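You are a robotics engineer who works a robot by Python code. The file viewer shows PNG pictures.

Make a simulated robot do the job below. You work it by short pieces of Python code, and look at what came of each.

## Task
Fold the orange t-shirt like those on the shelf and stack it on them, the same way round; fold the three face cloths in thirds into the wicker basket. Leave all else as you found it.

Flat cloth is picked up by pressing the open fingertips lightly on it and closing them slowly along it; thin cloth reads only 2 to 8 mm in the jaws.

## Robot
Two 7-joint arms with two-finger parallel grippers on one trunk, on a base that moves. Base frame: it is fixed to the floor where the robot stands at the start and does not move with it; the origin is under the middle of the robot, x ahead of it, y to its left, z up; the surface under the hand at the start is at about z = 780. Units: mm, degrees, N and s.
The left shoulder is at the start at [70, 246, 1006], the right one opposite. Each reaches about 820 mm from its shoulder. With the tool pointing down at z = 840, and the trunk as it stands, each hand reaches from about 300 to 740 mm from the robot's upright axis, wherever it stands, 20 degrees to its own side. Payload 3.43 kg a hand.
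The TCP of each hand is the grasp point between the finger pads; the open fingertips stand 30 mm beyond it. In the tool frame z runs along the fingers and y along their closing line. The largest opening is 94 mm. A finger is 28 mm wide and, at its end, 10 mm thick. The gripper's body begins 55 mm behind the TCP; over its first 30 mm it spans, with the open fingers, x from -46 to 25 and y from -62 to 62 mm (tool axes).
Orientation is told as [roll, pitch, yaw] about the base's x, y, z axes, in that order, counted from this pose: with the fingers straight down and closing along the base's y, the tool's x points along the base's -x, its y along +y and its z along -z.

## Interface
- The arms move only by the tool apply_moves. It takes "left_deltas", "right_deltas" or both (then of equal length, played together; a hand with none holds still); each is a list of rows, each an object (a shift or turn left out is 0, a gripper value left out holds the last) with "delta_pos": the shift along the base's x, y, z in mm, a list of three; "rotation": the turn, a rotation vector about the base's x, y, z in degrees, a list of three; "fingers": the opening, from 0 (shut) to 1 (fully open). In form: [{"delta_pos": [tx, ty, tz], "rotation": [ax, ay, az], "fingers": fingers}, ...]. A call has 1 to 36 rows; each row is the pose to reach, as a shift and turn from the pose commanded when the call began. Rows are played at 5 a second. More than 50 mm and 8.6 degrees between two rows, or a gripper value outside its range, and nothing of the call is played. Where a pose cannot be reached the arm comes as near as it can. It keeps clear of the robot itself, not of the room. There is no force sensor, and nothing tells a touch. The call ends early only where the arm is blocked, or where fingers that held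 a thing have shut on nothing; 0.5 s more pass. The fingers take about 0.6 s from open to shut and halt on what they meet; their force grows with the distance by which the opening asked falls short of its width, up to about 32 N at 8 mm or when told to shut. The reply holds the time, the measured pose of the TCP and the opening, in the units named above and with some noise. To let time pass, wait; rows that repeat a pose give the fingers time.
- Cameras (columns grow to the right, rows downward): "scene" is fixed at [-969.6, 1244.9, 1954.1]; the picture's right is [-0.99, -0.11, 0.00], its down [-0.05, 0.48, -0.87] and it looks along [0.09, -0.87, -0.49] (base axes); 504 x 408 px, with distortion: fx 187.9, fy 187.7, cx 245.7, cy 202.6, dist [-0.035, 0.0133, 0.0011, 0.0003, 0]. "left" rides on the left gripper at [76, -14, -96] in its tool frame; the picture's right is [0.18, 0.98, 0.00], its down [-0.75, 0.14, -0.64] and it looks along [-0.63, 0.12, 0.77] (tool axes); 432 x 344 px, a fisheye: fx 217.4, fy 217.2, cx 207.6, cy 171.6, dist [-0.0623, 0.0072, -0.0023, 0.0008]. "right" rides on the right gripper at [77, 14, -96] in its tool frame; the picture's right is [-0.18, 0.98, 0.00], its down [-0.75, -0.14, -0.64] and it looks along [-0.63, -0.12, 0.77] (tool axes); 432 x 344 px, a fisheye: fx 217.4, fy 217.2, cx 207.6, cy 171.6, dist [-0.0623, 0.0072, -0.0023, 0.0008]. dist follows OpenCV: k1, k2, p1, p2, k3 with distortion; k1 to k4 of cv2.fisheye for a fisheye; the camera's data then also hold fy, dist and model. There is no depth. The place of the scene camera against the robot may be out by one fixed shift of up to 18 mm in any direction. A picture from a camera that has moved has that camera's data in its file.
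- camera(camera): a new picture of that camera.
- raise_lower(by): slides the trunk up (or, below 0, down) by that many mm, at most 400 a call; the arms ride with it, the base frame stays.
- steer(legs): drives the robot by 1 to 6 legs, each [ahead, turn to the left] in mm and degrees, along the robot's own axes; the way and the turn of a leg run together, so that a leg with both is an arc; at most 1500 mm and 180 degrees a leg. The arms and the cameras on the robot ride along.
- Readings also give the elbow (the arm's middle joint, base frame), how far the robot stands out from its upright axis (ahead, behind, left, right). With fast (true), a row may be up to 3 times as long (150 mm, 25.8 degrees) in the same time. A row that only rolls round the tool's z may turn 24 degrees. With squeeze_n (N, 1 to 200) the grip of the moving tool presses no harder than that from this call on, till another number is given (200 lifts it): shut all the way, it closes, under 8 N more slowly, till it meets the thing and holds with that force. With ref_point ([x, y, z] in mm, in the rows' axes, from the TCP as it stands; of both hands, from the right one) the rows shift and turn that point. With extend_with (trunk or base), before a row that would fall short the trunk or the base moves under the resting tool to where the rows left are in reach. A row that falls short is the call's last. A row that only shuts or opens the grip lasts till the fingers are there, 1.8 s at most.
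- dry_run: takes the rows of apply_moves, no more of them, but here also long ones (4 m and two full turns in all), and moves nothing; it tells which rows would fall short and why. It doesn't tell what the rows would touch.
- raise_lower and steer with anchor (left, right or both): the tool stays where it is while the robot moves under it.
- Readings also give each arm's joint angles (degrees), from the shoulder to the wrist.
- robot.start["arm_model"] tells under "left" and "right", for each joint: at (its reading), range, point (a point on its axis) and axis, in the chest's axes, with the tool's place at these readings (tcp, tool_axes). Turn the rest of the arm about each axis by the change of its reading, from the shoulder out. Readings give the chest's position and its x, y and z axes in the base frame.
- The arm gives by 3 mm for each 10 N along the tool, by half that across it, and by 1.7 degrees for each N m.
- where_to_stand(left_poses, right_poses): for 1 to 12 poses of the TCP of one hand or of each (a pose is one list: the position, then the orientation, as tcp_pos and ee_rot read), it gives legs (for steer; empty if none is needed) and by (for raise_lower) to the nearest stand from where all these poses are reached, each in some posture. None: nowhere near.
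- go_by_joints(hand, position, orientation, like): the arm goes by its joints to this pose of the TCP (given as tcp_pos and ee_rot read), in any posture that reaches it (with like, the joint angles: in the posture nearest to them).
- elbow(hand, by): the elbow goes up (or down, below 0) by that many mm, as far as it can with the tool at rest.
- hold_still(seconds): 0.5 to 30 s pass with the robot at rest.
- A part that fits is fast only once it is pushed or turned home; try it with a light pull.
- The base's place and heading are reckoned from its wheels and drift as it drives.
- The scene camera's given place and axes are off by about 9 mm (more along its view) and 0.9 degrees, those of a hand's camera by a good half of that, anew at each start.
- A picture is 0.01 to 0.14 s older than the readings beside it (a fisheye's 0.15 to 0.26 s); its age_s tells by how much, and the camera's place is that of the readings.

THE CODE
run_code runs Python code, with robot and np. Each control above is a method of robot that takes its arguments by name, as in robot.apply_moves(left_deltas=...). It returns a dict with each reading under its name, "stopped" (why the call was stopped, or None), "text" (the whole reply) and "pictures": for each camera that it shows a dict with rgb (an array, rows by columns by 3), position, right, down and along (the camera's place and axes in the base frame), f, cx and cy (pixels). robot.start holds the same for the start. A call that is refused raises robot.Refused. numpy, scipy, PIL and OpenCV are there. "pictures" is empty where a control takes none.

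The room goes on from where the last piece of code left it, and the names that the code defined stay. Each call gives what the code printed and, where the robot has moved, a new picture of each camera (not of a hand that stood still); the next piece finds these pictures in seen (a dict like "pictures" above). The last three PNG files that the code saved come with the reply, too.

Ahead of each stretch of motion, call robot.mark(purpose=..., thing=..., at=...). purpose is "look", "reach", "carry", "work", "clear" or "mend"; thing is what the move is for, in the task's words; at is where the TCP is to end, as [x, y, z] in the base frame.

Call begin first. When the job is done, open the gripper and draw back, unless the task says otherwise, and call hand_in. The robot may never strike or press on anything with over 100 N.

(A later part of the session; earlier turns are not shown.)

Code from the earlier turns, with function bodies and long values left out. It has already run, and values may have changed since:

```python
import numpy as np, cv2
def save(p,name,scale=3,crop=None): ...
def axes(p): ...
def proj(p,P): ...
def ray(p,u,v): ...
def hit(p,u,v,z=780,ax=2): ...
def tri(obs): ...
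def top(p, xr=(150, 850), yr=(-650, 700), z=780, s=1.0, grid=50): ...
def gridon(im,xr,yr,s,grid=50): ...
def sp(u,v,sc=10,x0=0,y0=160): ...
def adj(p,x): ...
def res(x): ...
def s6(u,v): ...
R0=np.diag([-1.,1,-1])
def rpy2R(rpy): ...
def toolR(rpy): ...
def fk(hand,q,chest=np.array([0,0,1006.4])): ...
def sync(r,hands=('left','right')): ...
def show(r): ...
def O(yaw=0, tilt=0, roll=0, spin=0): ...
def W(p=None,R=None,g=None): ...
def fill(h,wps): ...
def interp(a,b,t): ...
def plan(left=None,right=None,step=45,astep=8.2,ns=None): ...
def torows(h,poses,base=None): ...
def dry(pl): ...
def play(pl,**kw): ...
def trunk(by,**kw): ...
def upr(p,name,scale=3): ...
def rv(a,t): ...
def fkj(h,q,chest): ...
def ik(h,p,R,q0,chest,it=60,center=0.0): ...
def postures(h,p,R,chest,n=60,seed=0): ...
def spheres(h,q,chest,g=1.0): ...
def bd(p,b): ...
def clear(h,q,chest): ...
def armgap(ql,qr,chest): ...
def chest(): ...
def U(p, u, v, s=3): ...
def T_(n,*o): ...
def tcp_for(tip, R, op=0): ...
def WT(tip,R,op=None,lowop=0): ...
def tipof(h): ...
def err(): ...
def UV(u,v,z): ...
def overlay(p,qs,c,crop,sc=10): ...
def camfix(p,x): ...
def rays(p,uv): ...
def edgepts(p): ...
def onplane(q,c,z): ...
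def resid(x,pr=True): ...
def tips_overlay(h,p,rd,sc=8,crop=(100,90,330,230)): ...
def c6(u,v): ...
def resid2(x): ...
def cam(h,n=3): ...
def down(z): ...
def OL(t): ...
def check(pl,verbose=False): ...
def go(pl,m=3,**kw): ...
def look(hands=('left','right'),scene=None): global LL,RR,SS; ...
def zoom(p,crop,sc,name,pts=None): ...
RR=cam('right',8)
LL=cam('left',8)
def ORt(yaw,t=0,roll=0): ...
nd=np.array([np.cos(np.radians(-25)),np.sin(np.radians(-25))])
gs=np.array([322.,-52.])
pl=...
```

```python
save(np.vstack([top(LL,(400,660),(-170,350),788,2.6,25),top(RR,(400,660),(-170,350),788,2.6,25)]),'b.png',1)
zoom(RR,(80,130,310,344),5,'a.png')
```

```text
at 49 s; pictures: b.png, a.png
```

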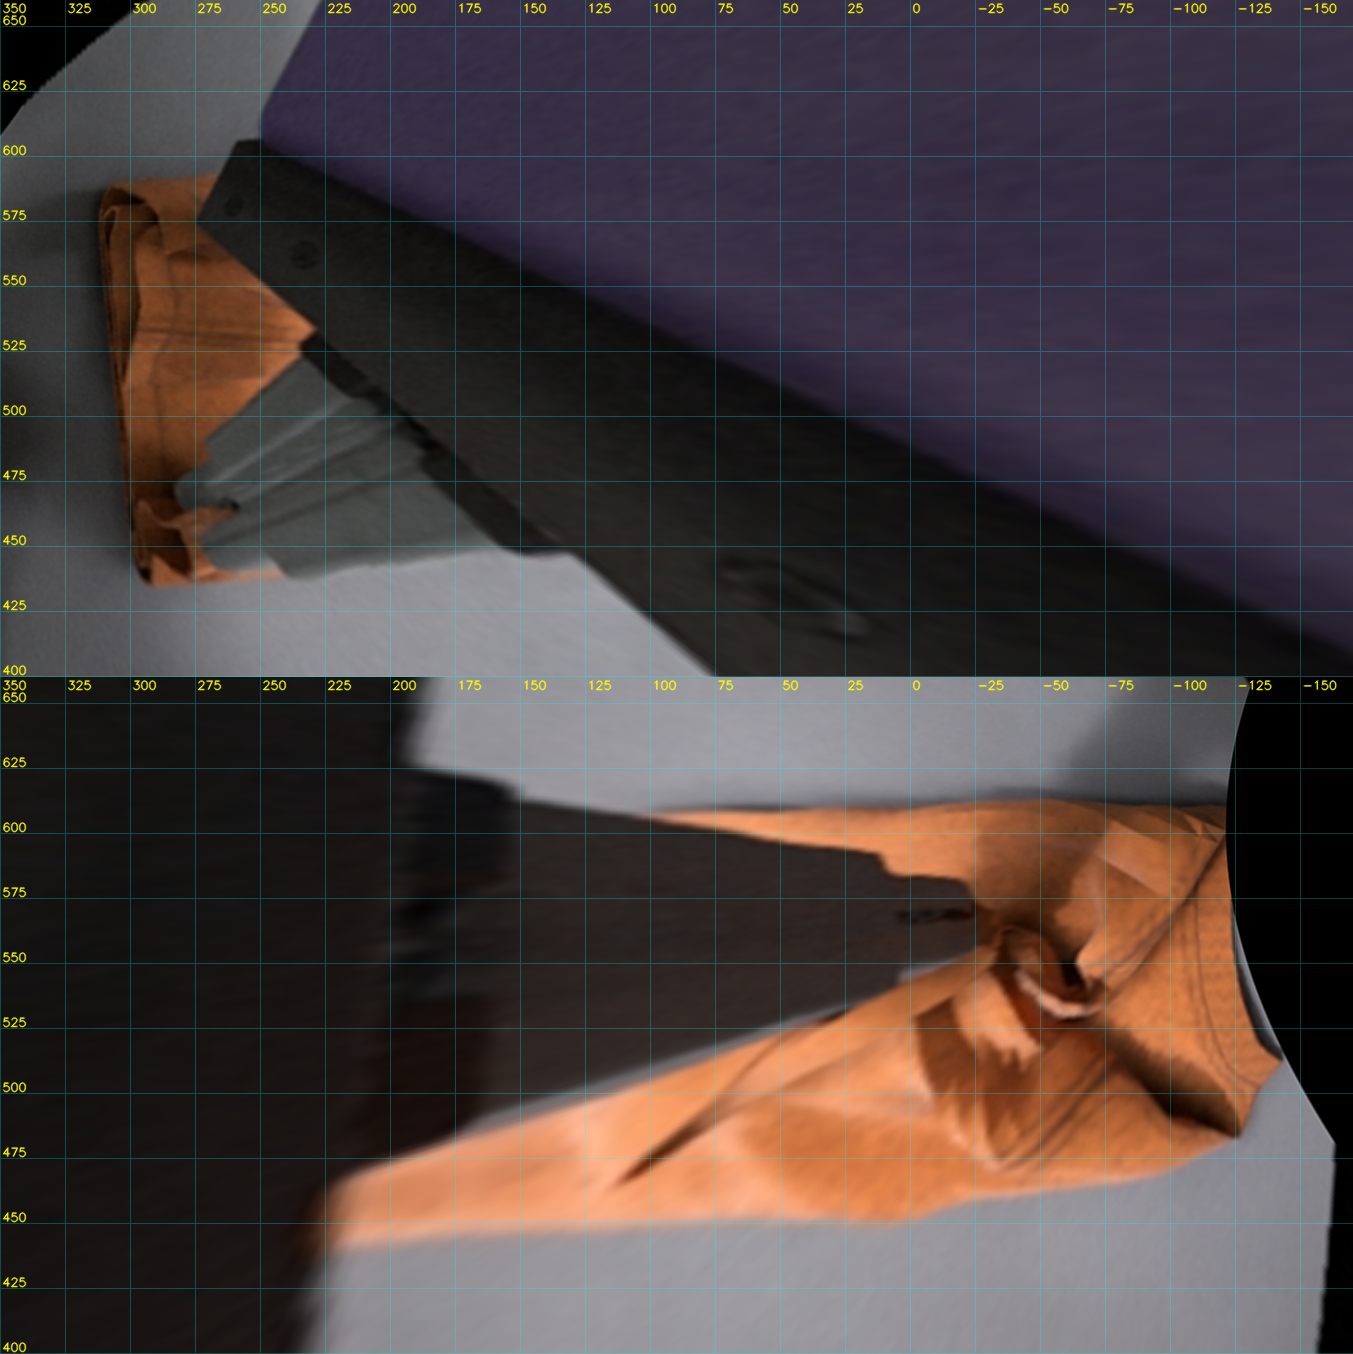

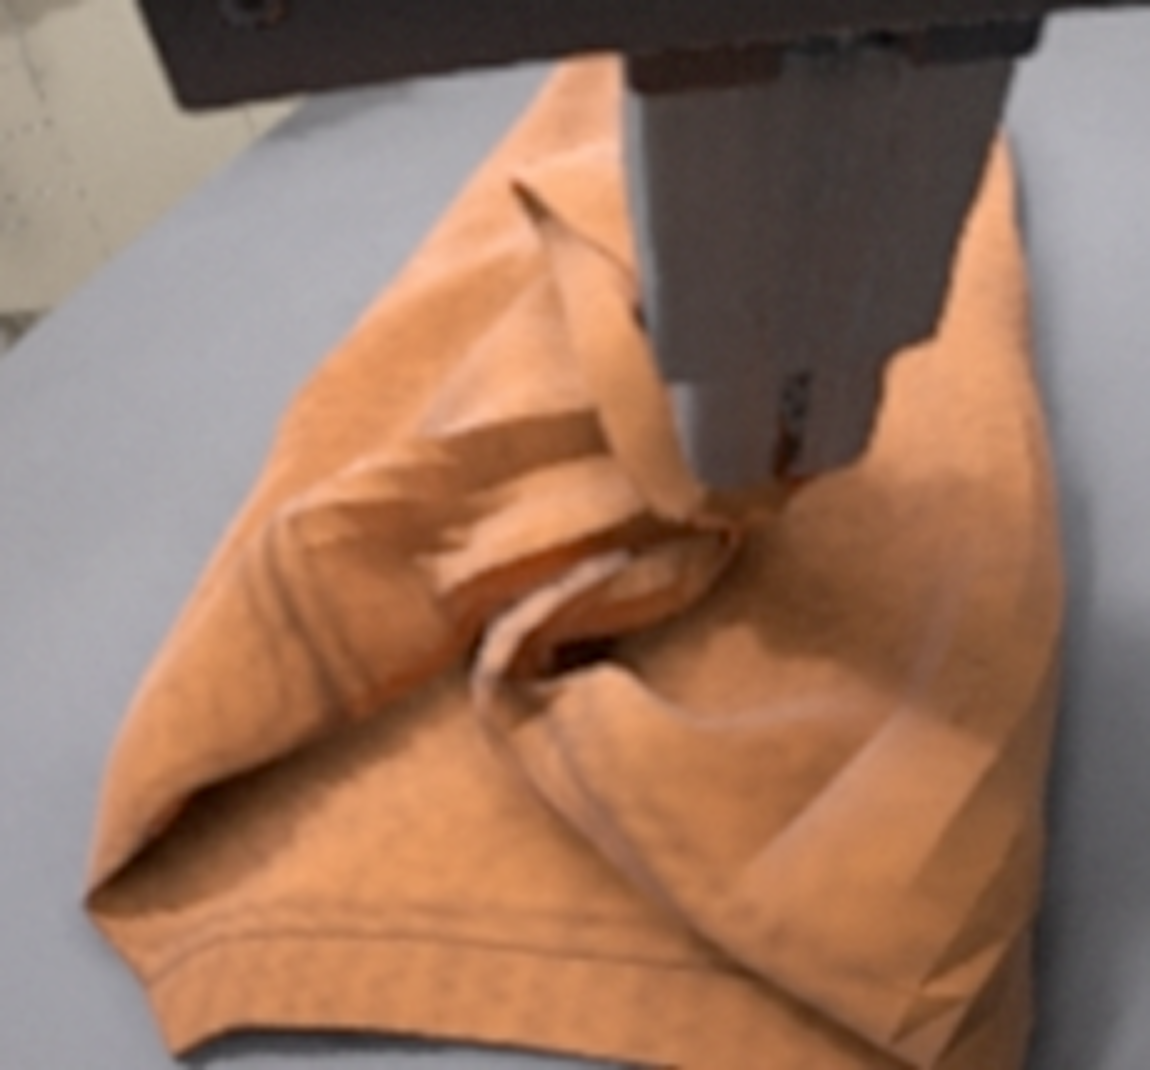

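```python
robot.mark(purpose='work',thing='orange t-shirt, set the near fold to the pattern width',at=[float(x) for x in UV(-5,347,845).round()])
pl=plan(left=[WT(UV(-58,22,806),OL(-43)),WT(UV(-63,22,803),OL(-43))],right=[WT(UV(8,346,822),ORt(20,-10,26)),WT(UV(-8,348,818),ORt(18,-12,24))],step=10)
go(pl);look()
save(np.vstack([top(LL,(400,660),(-170,350),788,2.6,25),top(RR,(400,660),(-170,350),788,2.6,25)]),'b.png',1)
```

```text
left min clear (43, 'fore', 'shelf1', 2) end q [ 119.   30.   35.   73.   15. -131.  -18.] elbow [ 306.  378. 1095.]
right min clear (16, 'wrist', 'shelf1', 2) end q [ 103.   20.   74.   66.  -15. -103.  -33.] elbow [ 345. -321. 1044.]
arm gap (243, 'wrist', 'body', 0)
dry 5 rows: every row is in reach
t 50.2 stopped None chest [0.1, 0.1, 989.5] base [-0.6, -2.3, 0.0]
  left [476.9, 277.1, 830.9] [-43.4, 0.1, -84.4] open 2.7 q [114.0, 35.4, 45.8, 72.6, 12.6, -138.0, -8.2] el [305.0, 397.0, 1072.0]
  right [551.6, -53.5, 851.3] [13.4, -23.6, 102.6] open 2.2 q [99.7, 21.3, 79.3, 65.8, -18.3, -106.0, -29.7] el [347.0, -324.0, 1031.0]
  ["left joints allow a turn about the tool's z of: [190.0, -230.0]", "right joints allow a turn about the tool's z of: [240.0, -180.0]"]
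left meas-cmd [ 0.5 -0.7 -0.9] tip [456.4 275.1 809.1] open 2.7
right meas-cmd [-0.2 -0.4 -1.2] tip [542.3 -43.6 824.6] open 2.2
at 50 s; pictures: scene, right, left, h.png, b.png
```

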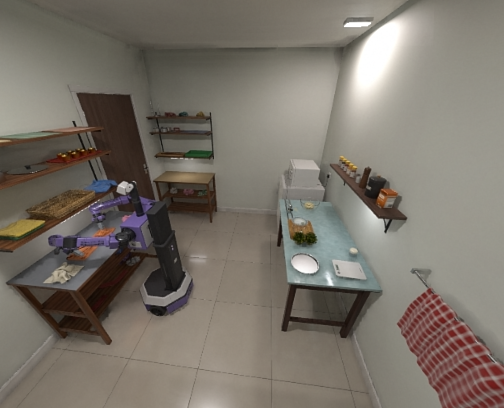

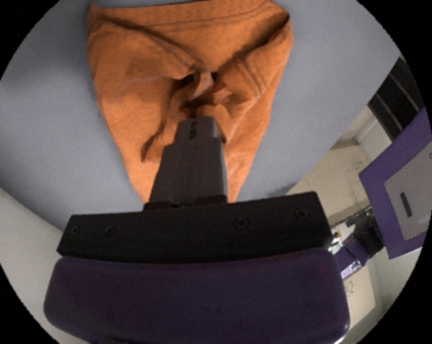

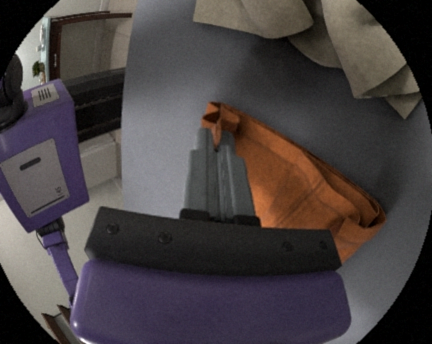

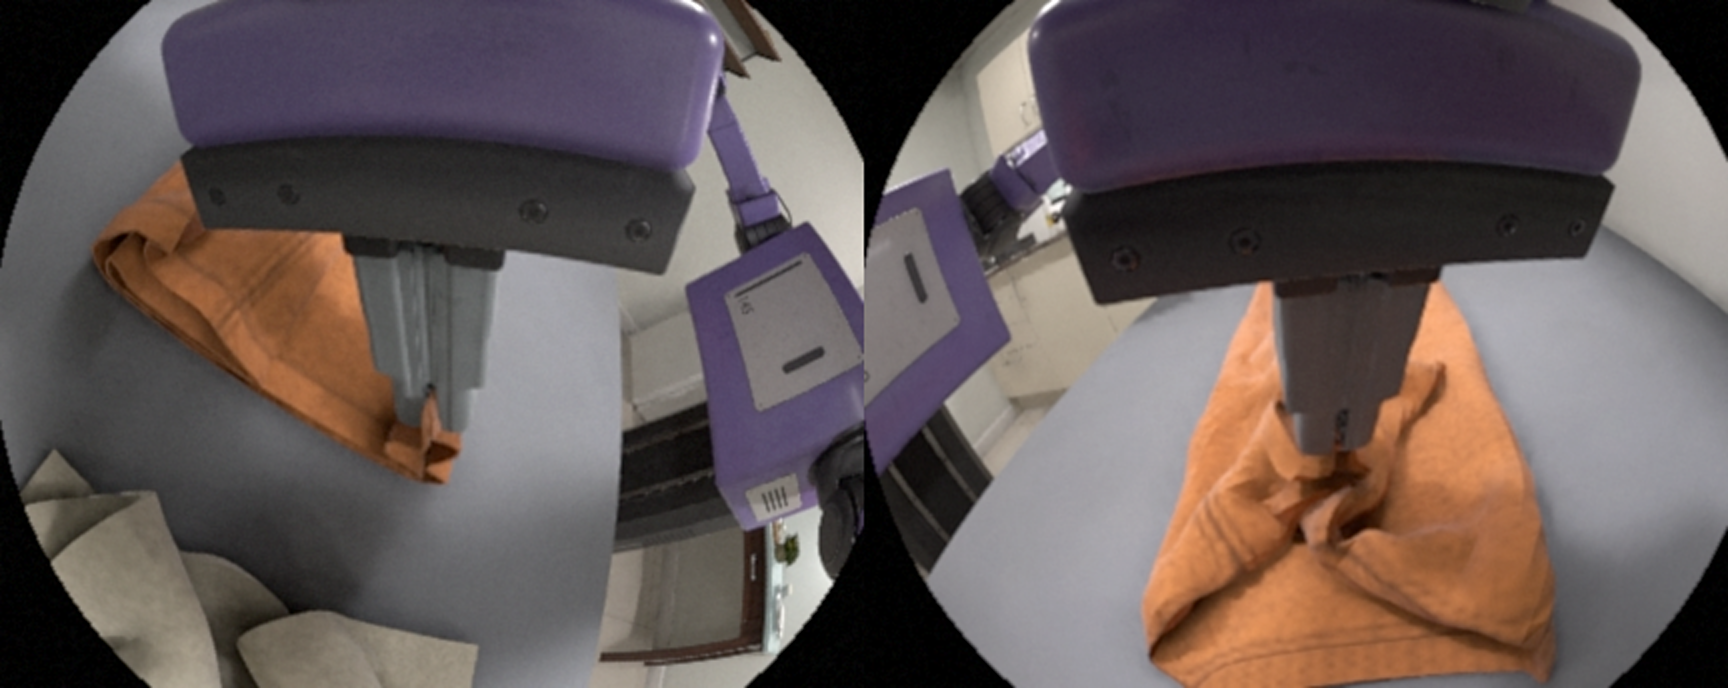

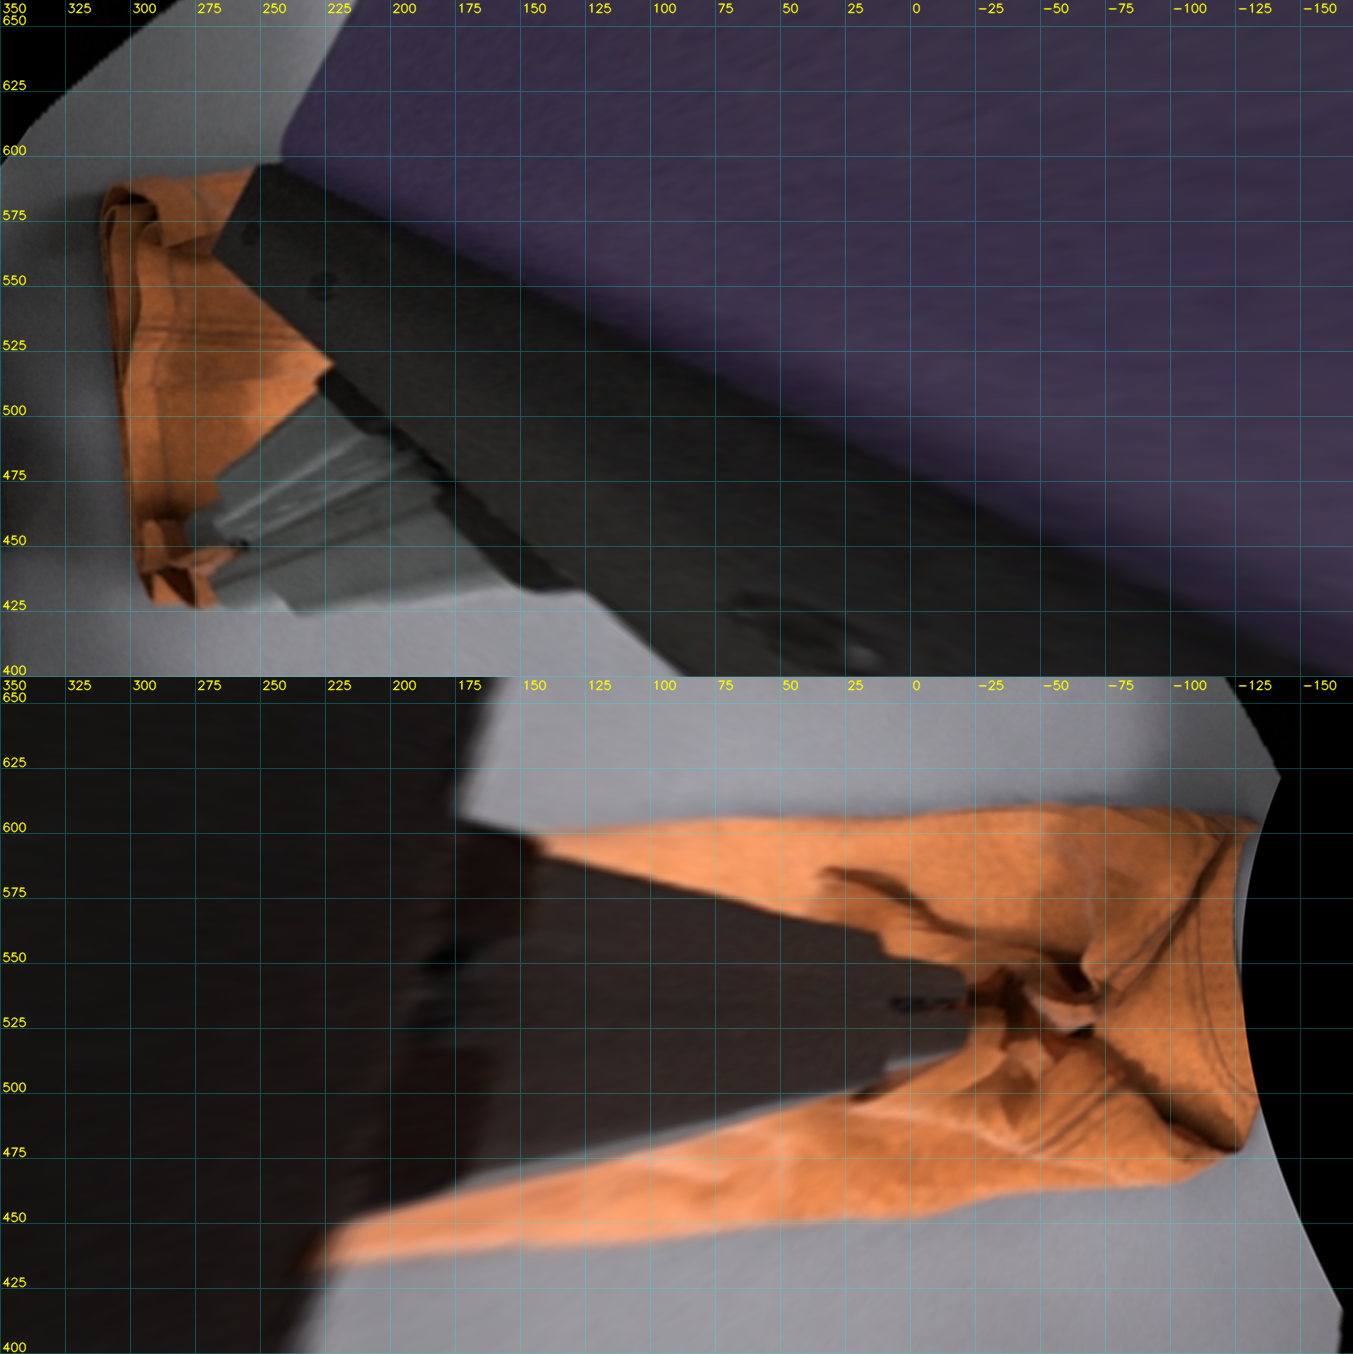

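```python
robot.mark(purpose='clear',thing='orange t-shirt, near side folded',at=[500,-50,900])
RLr=OL(-45);RRr=ORt(18,-12,24)
zl=(RLr.as_matrix()@R0)[:,2];zr=(RRr.as_matrix()@R0)[:,2]
a=tcp_for(UV(-55,22,799),RLr);b=tcp_for(UV(8,348,810),RRr)
pl=plan(left=[W(a,RLr),W(a+[2,0,5],g=20/94),W(a-24*zl+[0,0,6],OL(-45),24/94),WT(UV(-10,35,828),O(5.6,-18,0,-75),34),WT(UV(0,55,848),O(5.6,22,0,-35),38),WT(UV(20,70,850),O(5.6,24),38)],
        right=[W(b,RRr),W(b+[4,0,3],g=20/94),W(b-14*zr+[8,0,4],ORt(18,-8,26),24/94),WT(UV(10,355,838),O(15,14,20,75),34),WT(UV(0,360,860),O(10,24,8,40),38),WT(UV(10,362,860),O(5.6,24),38)],ns=[1,2,2,0,0,0])
go(pl);look(scene=(30,205,130,290))
save(np.vstack([top(LL,(400,660),(-170,350),790,2.6,25),top(RR,(400,660),(-170,350),790,2.6,25)]),'b.png',1)
```

```text
left min clear (-15, 'wrist', 'shelf1', 10) end q [153.  36.  26. 114. -57. -56.  73.] elbow [ 204.  405. 1193.]
right min clear (-6, 'wrist', 'shelf1', 9) end q [133.  21.  53. 100. -56. -66.  82.] elbow [ 287. -325. 1167.]
arm gap (155, 'body', 'body', 19)
dry 22 rows: every row is in reach
Traceback (most recent call last):
  File "code35", line 8, in <module>
    go(pl);look(scene=(30,205,130,290))
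    ~~^^^^
  File "code26", line 18, in go
    if c<m or not d: raise RuntimeError('not played: clearance %s, dry %s'%(c,d))
                     ^^^^^^^^^^^^^^^^^^^^^^^^^^^^^^^^^^^^^^^^^^^^^^^^^^^^^^^^^^^^
RuntimeError: not played: clearance -15, dry True
at 50 s; pictures: scene
```

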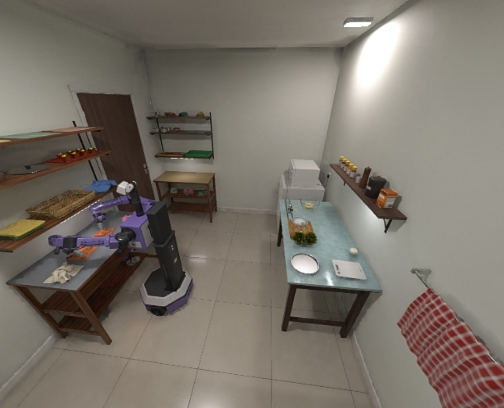

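```python
pl=plan(left=[W(a,RLr),W(a+[2,0,5],g=20/94),W(a-22*zl+[0,0,4],OL(-45),24/94),WT(UV(-52,30,824),O(5.6,-18,0,-78),34),WT(UV(-58,42,836),O(5.6,8,0,-50),36),WT(UV(-25,56,848),O(5.6,22,0,-22),38),WT(UV(15,70,850),O(5.6,24),38)],
        right=[W(b,RRr),W(b+[4,0,3],g=20/94),W(b-12*zr+[8,0,3],ORt(18,-8,28),24/94),WT(UV(0,355,832),O(15,14,26,80),34),WT(UV(-10,360,850),O(10,24,14,55),36),WT(UV(-5,360,858),O(8,25,4,25),38),WT(UV(10,362,858),O(5.6,25),38)],ns=[1,2,2,0,0,0,0])
go(pl);look(scene=(30,205,130,290))
save(np.vstack([top(LL,(400,660),(-170,350),790,2.6,25),top(RR,(400,660),(-170,350),790,2.6,25)]),'b.png',1)
```

```text
left min clear (1, 'wrist', 'shelf1', 9) end q [140.  50.  44. 115. -66. -73.  83.] elbow [ 215.  456. 1131.]
right min clear (8, 'wrist', 'shelf1', 7) end q [132.  22.  55. 101. -59. -67.  84.] elbow [ 289. -331. 1161.]
arm gap (156, 'body', 'body', 20)
dry 23 rows: every row is in reach
Traceback (most recent call last):
  File "code36", line 4, in <module>
    go(pl);look(scene=(30,205,130,290))
    ~~^^^^
  File "code26", line 18, in go
    if c<m or not d: raise RuntimeError('not played: clearance %s, dry %s'%(c,d))
                     ^^^^^^^^^^^^^^^^^^^^^^^^^^^^^^^^^^^^^^^^^^^^^^^^^^^^^^^^^^^^
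RuntimeError: not played: clearance 1, dry True
at 50 s; pictures: scene
```

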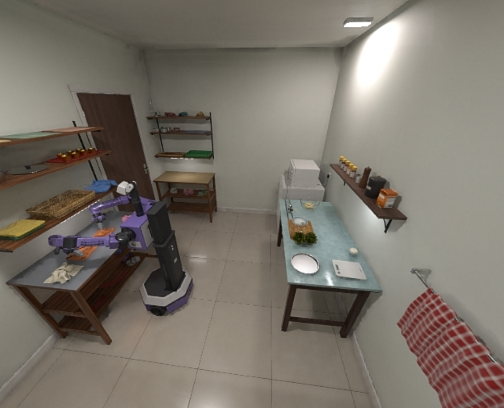

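```python
robot.mark(purpose='clear',thing='orange t-shirt, near side folded',at=[550,-57,890])
pl=plan(left=[W(a,RLr),W(a+[2,0,5],g=20/94),W(a-22*zl+[0,0,4],OL(-45),24/94),WT(UV(-58,30,820),O(5.6,-18,0,-78),34),WT(UV(-68,42,830),O(5.6,8,0,-50),36),WT(UV(-30,56,848),O(5.6,22,0,-22),38),WT(UV(15,70,850),O(5.6,24),38)],
        right=[W(b,RRr),W(b+[4,0,3],g=20/94),W(b-12*zr+[8,0,3],ORt(18,-8,28),24/94),WT(UV(0,355,832),O(15,14,26,80),34),WT(UV(-10,360,850),O(10,24,14,55),36),WT(UV(-5,360,858),O(8,25,4,25),38),WT(UV(10,362,858),O(5.6,25),38)],ns=[1,2,2,0,0,0,0])
go(pl);look(scene=(30,205,130,290))
save(np.vstack([top(LL,(400,660),(-170,350),790,2.6,25),top(RR,(400,660),(-170,350),790,2.6,25)]),'b.png',1)
```

```text
left min clear (8, 'wrist', 'shelf1', 8) end q [139.  51.  45. 115. -66. -75.  84.] elbow [ 216.  458. 1126.]
right min clear (8, 'wrist', 'shelf1', 7) end q [132.  22.  55. 101. -59. -67.  84.] elbow [ 289. -331. 1161.]
arm gap (156, 'body', 'body', 20)
dry 23 rows: every row is in reach
t 55.4 stopped None chest [0.1, 0.2, 990.8] base [-0.6, -2.3, 0.0]
  left [526.4, 234.1, 882.4] [-0.2, -24.0, 5.6] open 37.3 q [136.6, 52.4, 48.0, 115.4, -66.9, -76.4, 84.4] el [218.0, 462.0, 1118.0]
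  right [549.6, -57.1, 890.5] [0.1, -25.2, 5.5] open 37.8 q [126.1, 24.9, 60.9, 101.1, -63.1, -73.0, 87.3] el [300.0, -345.0, 1140.0]
  ["left joints allow a turn about the tool's z of: [260.0, -180.0]", "right joints allow a turn about the tool's z of: [140.0, -270.0]"]
left meas-cmd [ 0.2 -0.4 -0.7] tip [538.6 235.2 855. ] open 37.3
right meas-cmd [ 0.3 -0.4 -0.6] tip [562.3 -55.8 863.4] open 37.8
at 55 s; pictures: scene, right, left, h.png, s.png, b.png
```

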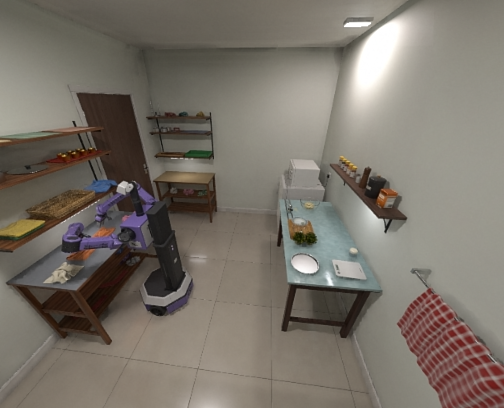

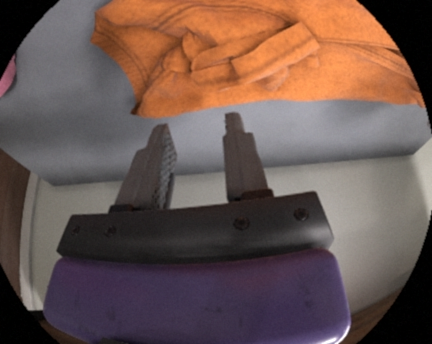

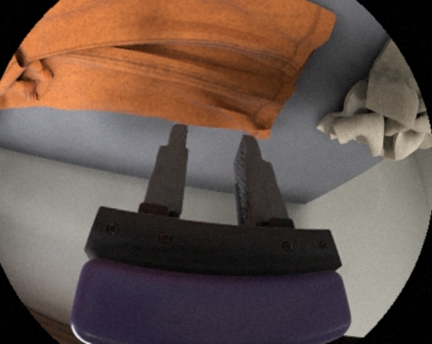

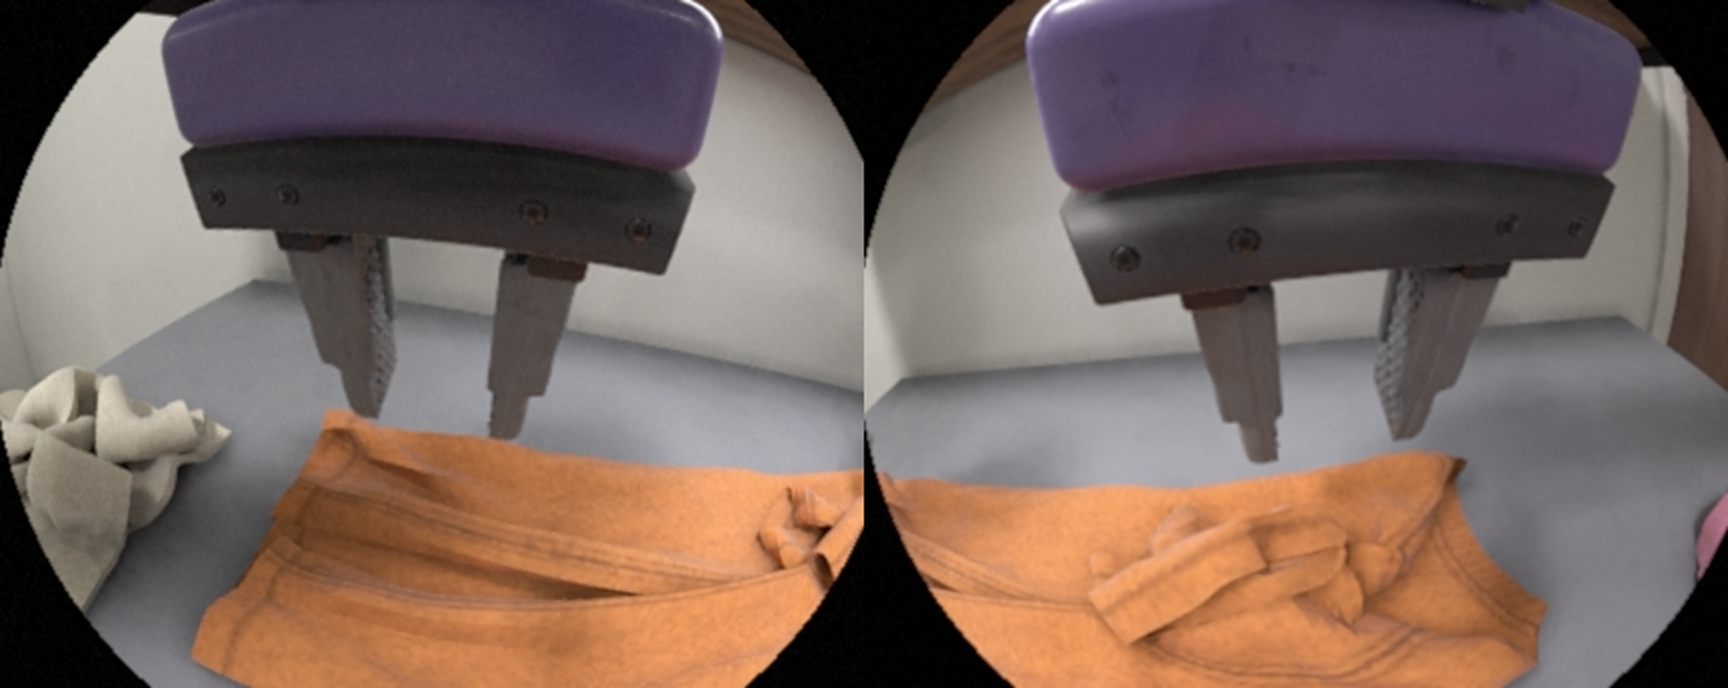

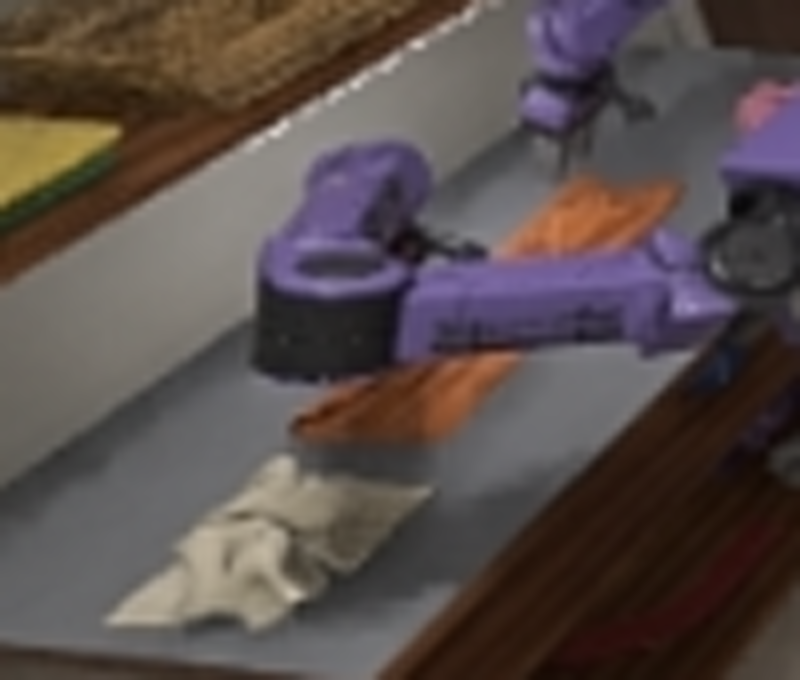

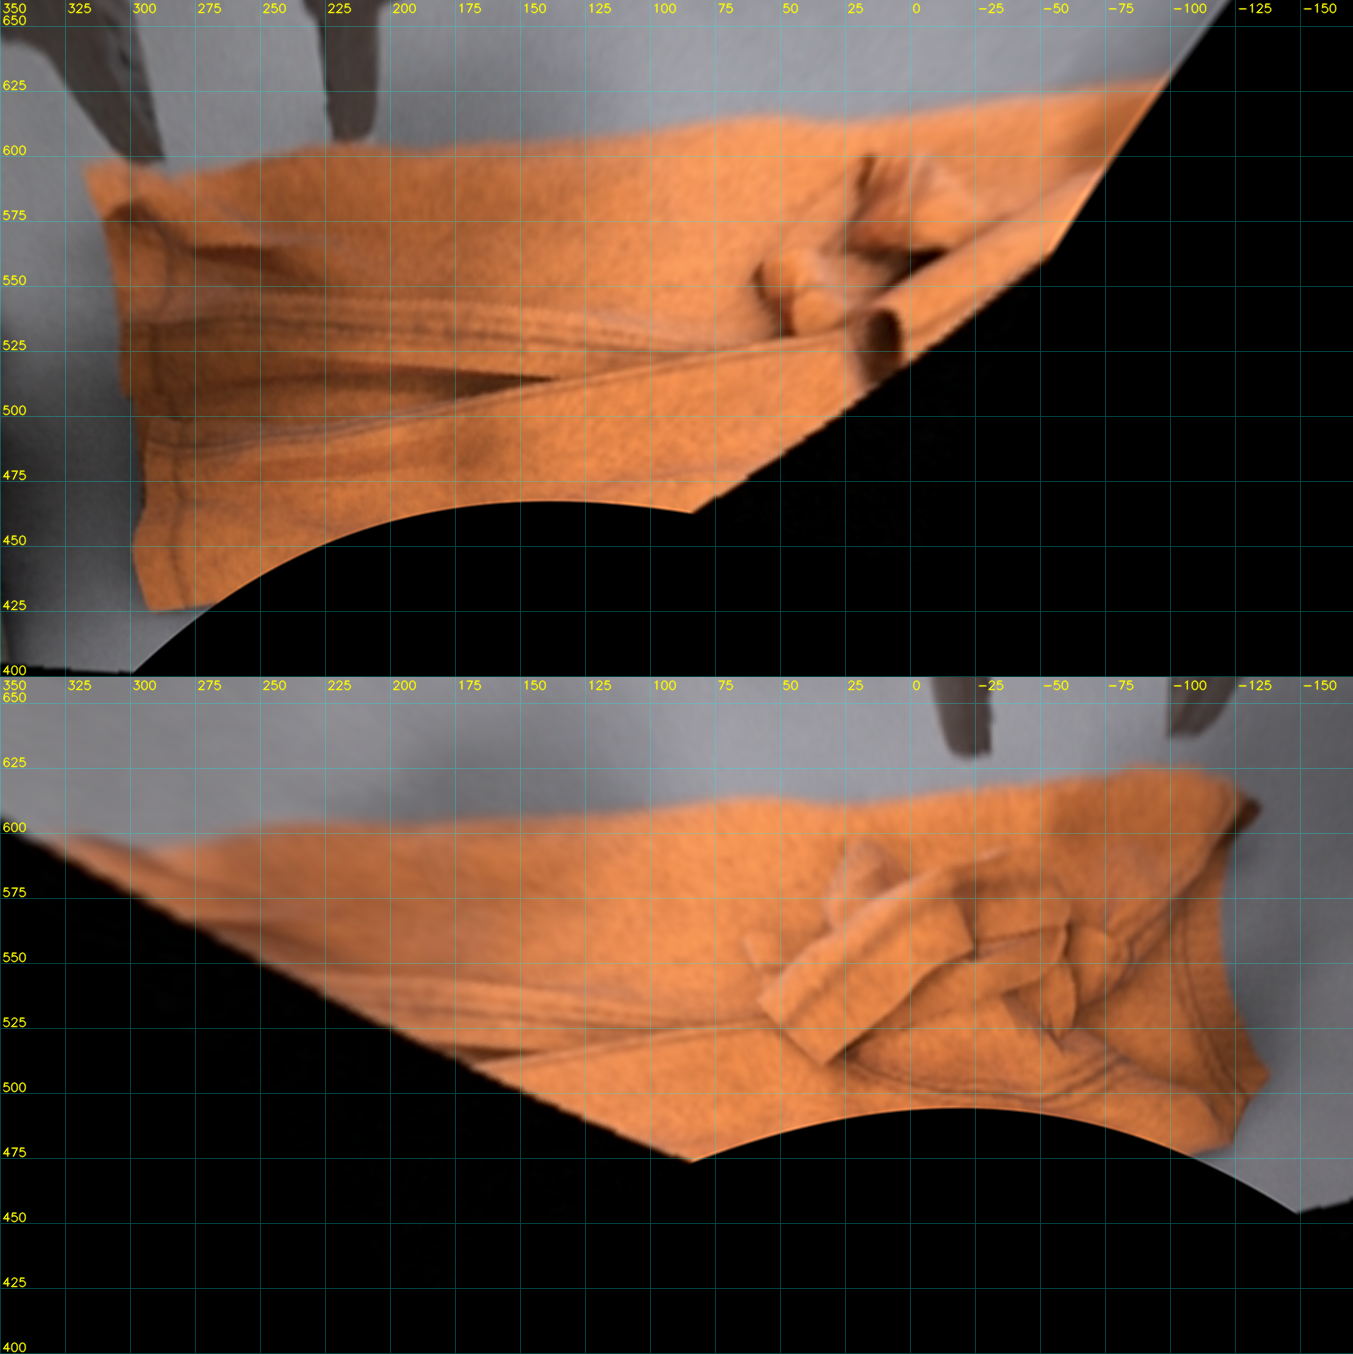

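```python
Rf=O(5.6,14)
robot.mark(purpose='mend',thing='orange t-shirt, far fold set too far in',at=[583,-77,815])
pl=plan(left=[WT((570,218,812),O(5.6,16),36),WT((572,215,788),Rf,36),WT((572,215,783),Rf,36)],right=[WT((586,-74,815),O(5.6,17),32),WT((589,-76,788),Rf,32),WT((589,-76,783),Rf,32)],ns=[0,2,2])
go(pl)
pl=plan(left=[W(g=6/94),W(g=0)],right=[W(g=6/94),W(g=0)],ns=[6,1])
play(pl);err();look()
```

```text
left min clear (19, 'wrist', 'shelf1', 1) end q [121.  42.  52.  99. -60. -75.  78.] elbow [ 277.  423. 1094.]
right min clear (9, 'wrist', 'shelf1', 0) end q [114.  22.  60.  87. -57. -75.  75.] elbow [ 330. -331. 1090.]
arm gap (158, 'body', 'body', 0)
dry 6 rows: every row is in reach
t 57.6 stopped None chest [-0.8, -0.1, 990.7] base [-0.6, -2.3, 0.0]
  left [564.2, 213.4, 816.5] [-0.4, -14.1, 5.5] open 36.2 q [123.0, 41.0, 49.6, 99.3, -59.3, -72.7, 76.2] el [276.0, 419.0, 1102.0]
  right [581.6, -77.2, 816.3] [0.0, -14.2, 5.4] open 32.1 q [114.7, 21.6, 59.0, 87.1, -56.1, -74.0, 74.9] el [329.0, -329.0, 1093.0]
  ["left joints allow a turn about the tool's z of: [260.0, -170.0]", "right joints allow a turn about the tool's z of: [140.0, -260.0]"]
left meas-cmd [-0.6 -0.9  1. ] tip [571.5 213.9 787.4] open 36.2
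right meas-cmd [-0.2 -0.5  0.8] tip [588.9 -76.5 787.2] open 32.1
t 64.6 stopped None chest [-0.8, -0.0, 990.4] base [-0.6, -2.3, 0.0]
  left [564.0, 213.3, 816.3] [-0.7, -14.4, 5.6] open 2.4 q [123.1, 41.2, 49.5, 99.7, -59.8, -72.2, 76.4] el [275.0, 420.0, 1102.0]
  right [581.4, -76.7, 816.7] [0.2, -13.9, 5.4] open 6.8 q [114.1, 21.9, 59.9, 86.8, -56.0, -74.8, 75.0] el [330.0, -331.0, 1091.0]
  ["left joints allow a turn about the tool's z of: [260.0, -170.0]", "right joints allow a turn about the tool's z of: [140.0, -260.0]"]
left meas-cmd [-0.8 -1.   0.8] tip [571.5 213.7 787.2] open 2.4
right meas-cmd [-0.4  0.   1.2] tip [588.6 -75.9 787.6] open 6.8
at 65 s; pictures: scene, right, left, h.png
```

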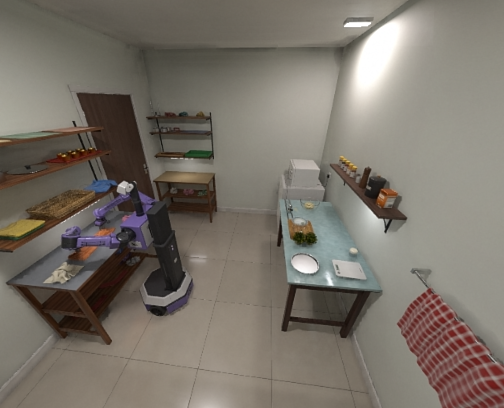

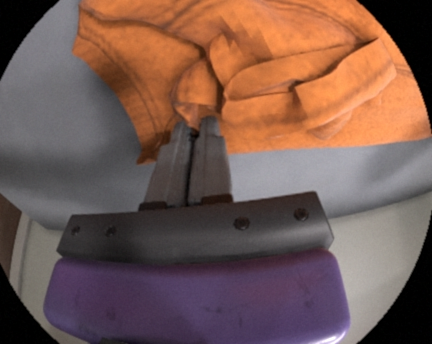

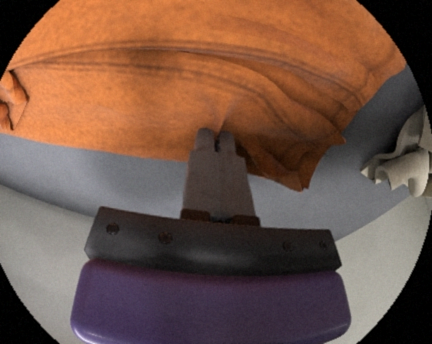

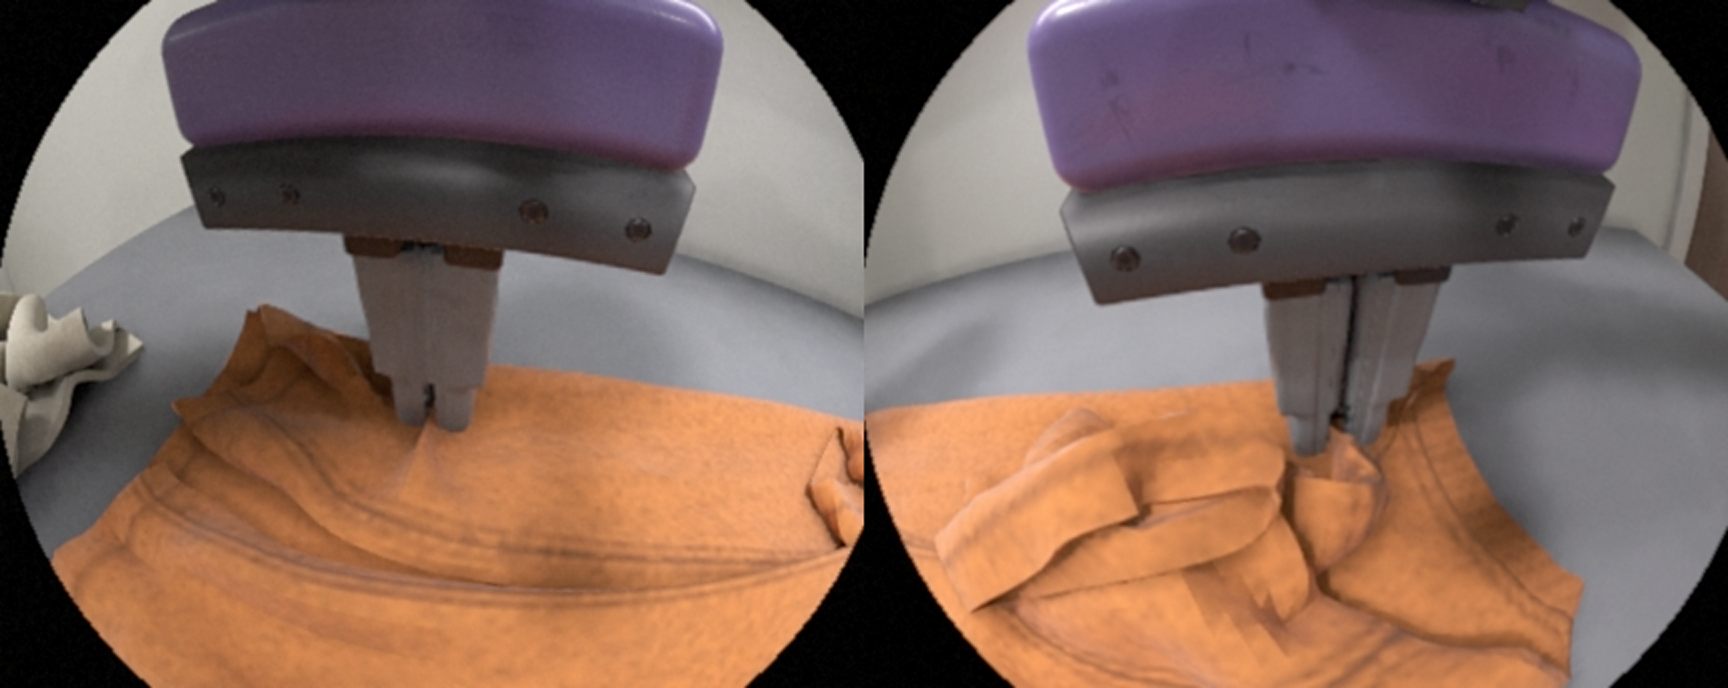

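```python
pl=plan(left=[WT((580,217,800),O(5.6,16)),WT((594,220,804),O(5.6,17)),WT((605,222,794),O(5.6,18))],right=[WT((598,-77,803),O(5.6,16)),WT((618,-77,809),O(5.6,17)),WT((634,-77,798),O(5.6,18))],step=12)
go(pl);look(scene=(30,205,130,290))
save(np.vstack([top(LL,(400,680),(-170,350),792,2.6,25),top(RR,(400,680),(-170,350),792,2.6,25)]),'b.png',1)
```

```text
left min clear (22, 'wrist', 'shelf1', 3) end q [121.  40.  52.  94. -62. -73.  75.] elbow [ 282.  415. 1095.]
right min clear (17, 'wrist', 'shelf1', 3) end q [112.  19.  61.  78. -58. -74.  70.] elbow [ 336. -317. 1084.]
arm gap (159, 'body', 'body', 0)
dry 6 rows: every row is in reach
t 66.5 stopped None chest [0.0, 0.0, 991.0] base [-0.6, -2.3, 0.0]
  left [595.8, 220.0, 826.5] [-0.6, -18.0, 5.4] open 2.4 q [121.4, 39.9, 51.0, 94.5, -61.9, -70.9, 73.5] el [282.0, 414.0, 1099.0]
  right [625.0, -77.6, 830.7] [0.3, -18.0, 5.5] open 2.7 q [111.9, 19.5, 61.6, 78.1, -57.9, -74.1, 70.3] el [337.0, -318.0, 1083.0]
  ["left joints allow a turn about the tool's z of: [250.0, -170.0]", "right joints allow a turn about the tool's z of: [150.0, -250.0]"]
left meas-cmd [ 0.  -1.1 -0.4] tip [605.1 220.6 798. ] open 2.4
right meas-cmd [ 0.2  0.3 -0.2] tip [634.2 -76.6 802.2] open 2.7
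at 66 s; pictures: scene, right, left, h.png, s.png, b.png
```

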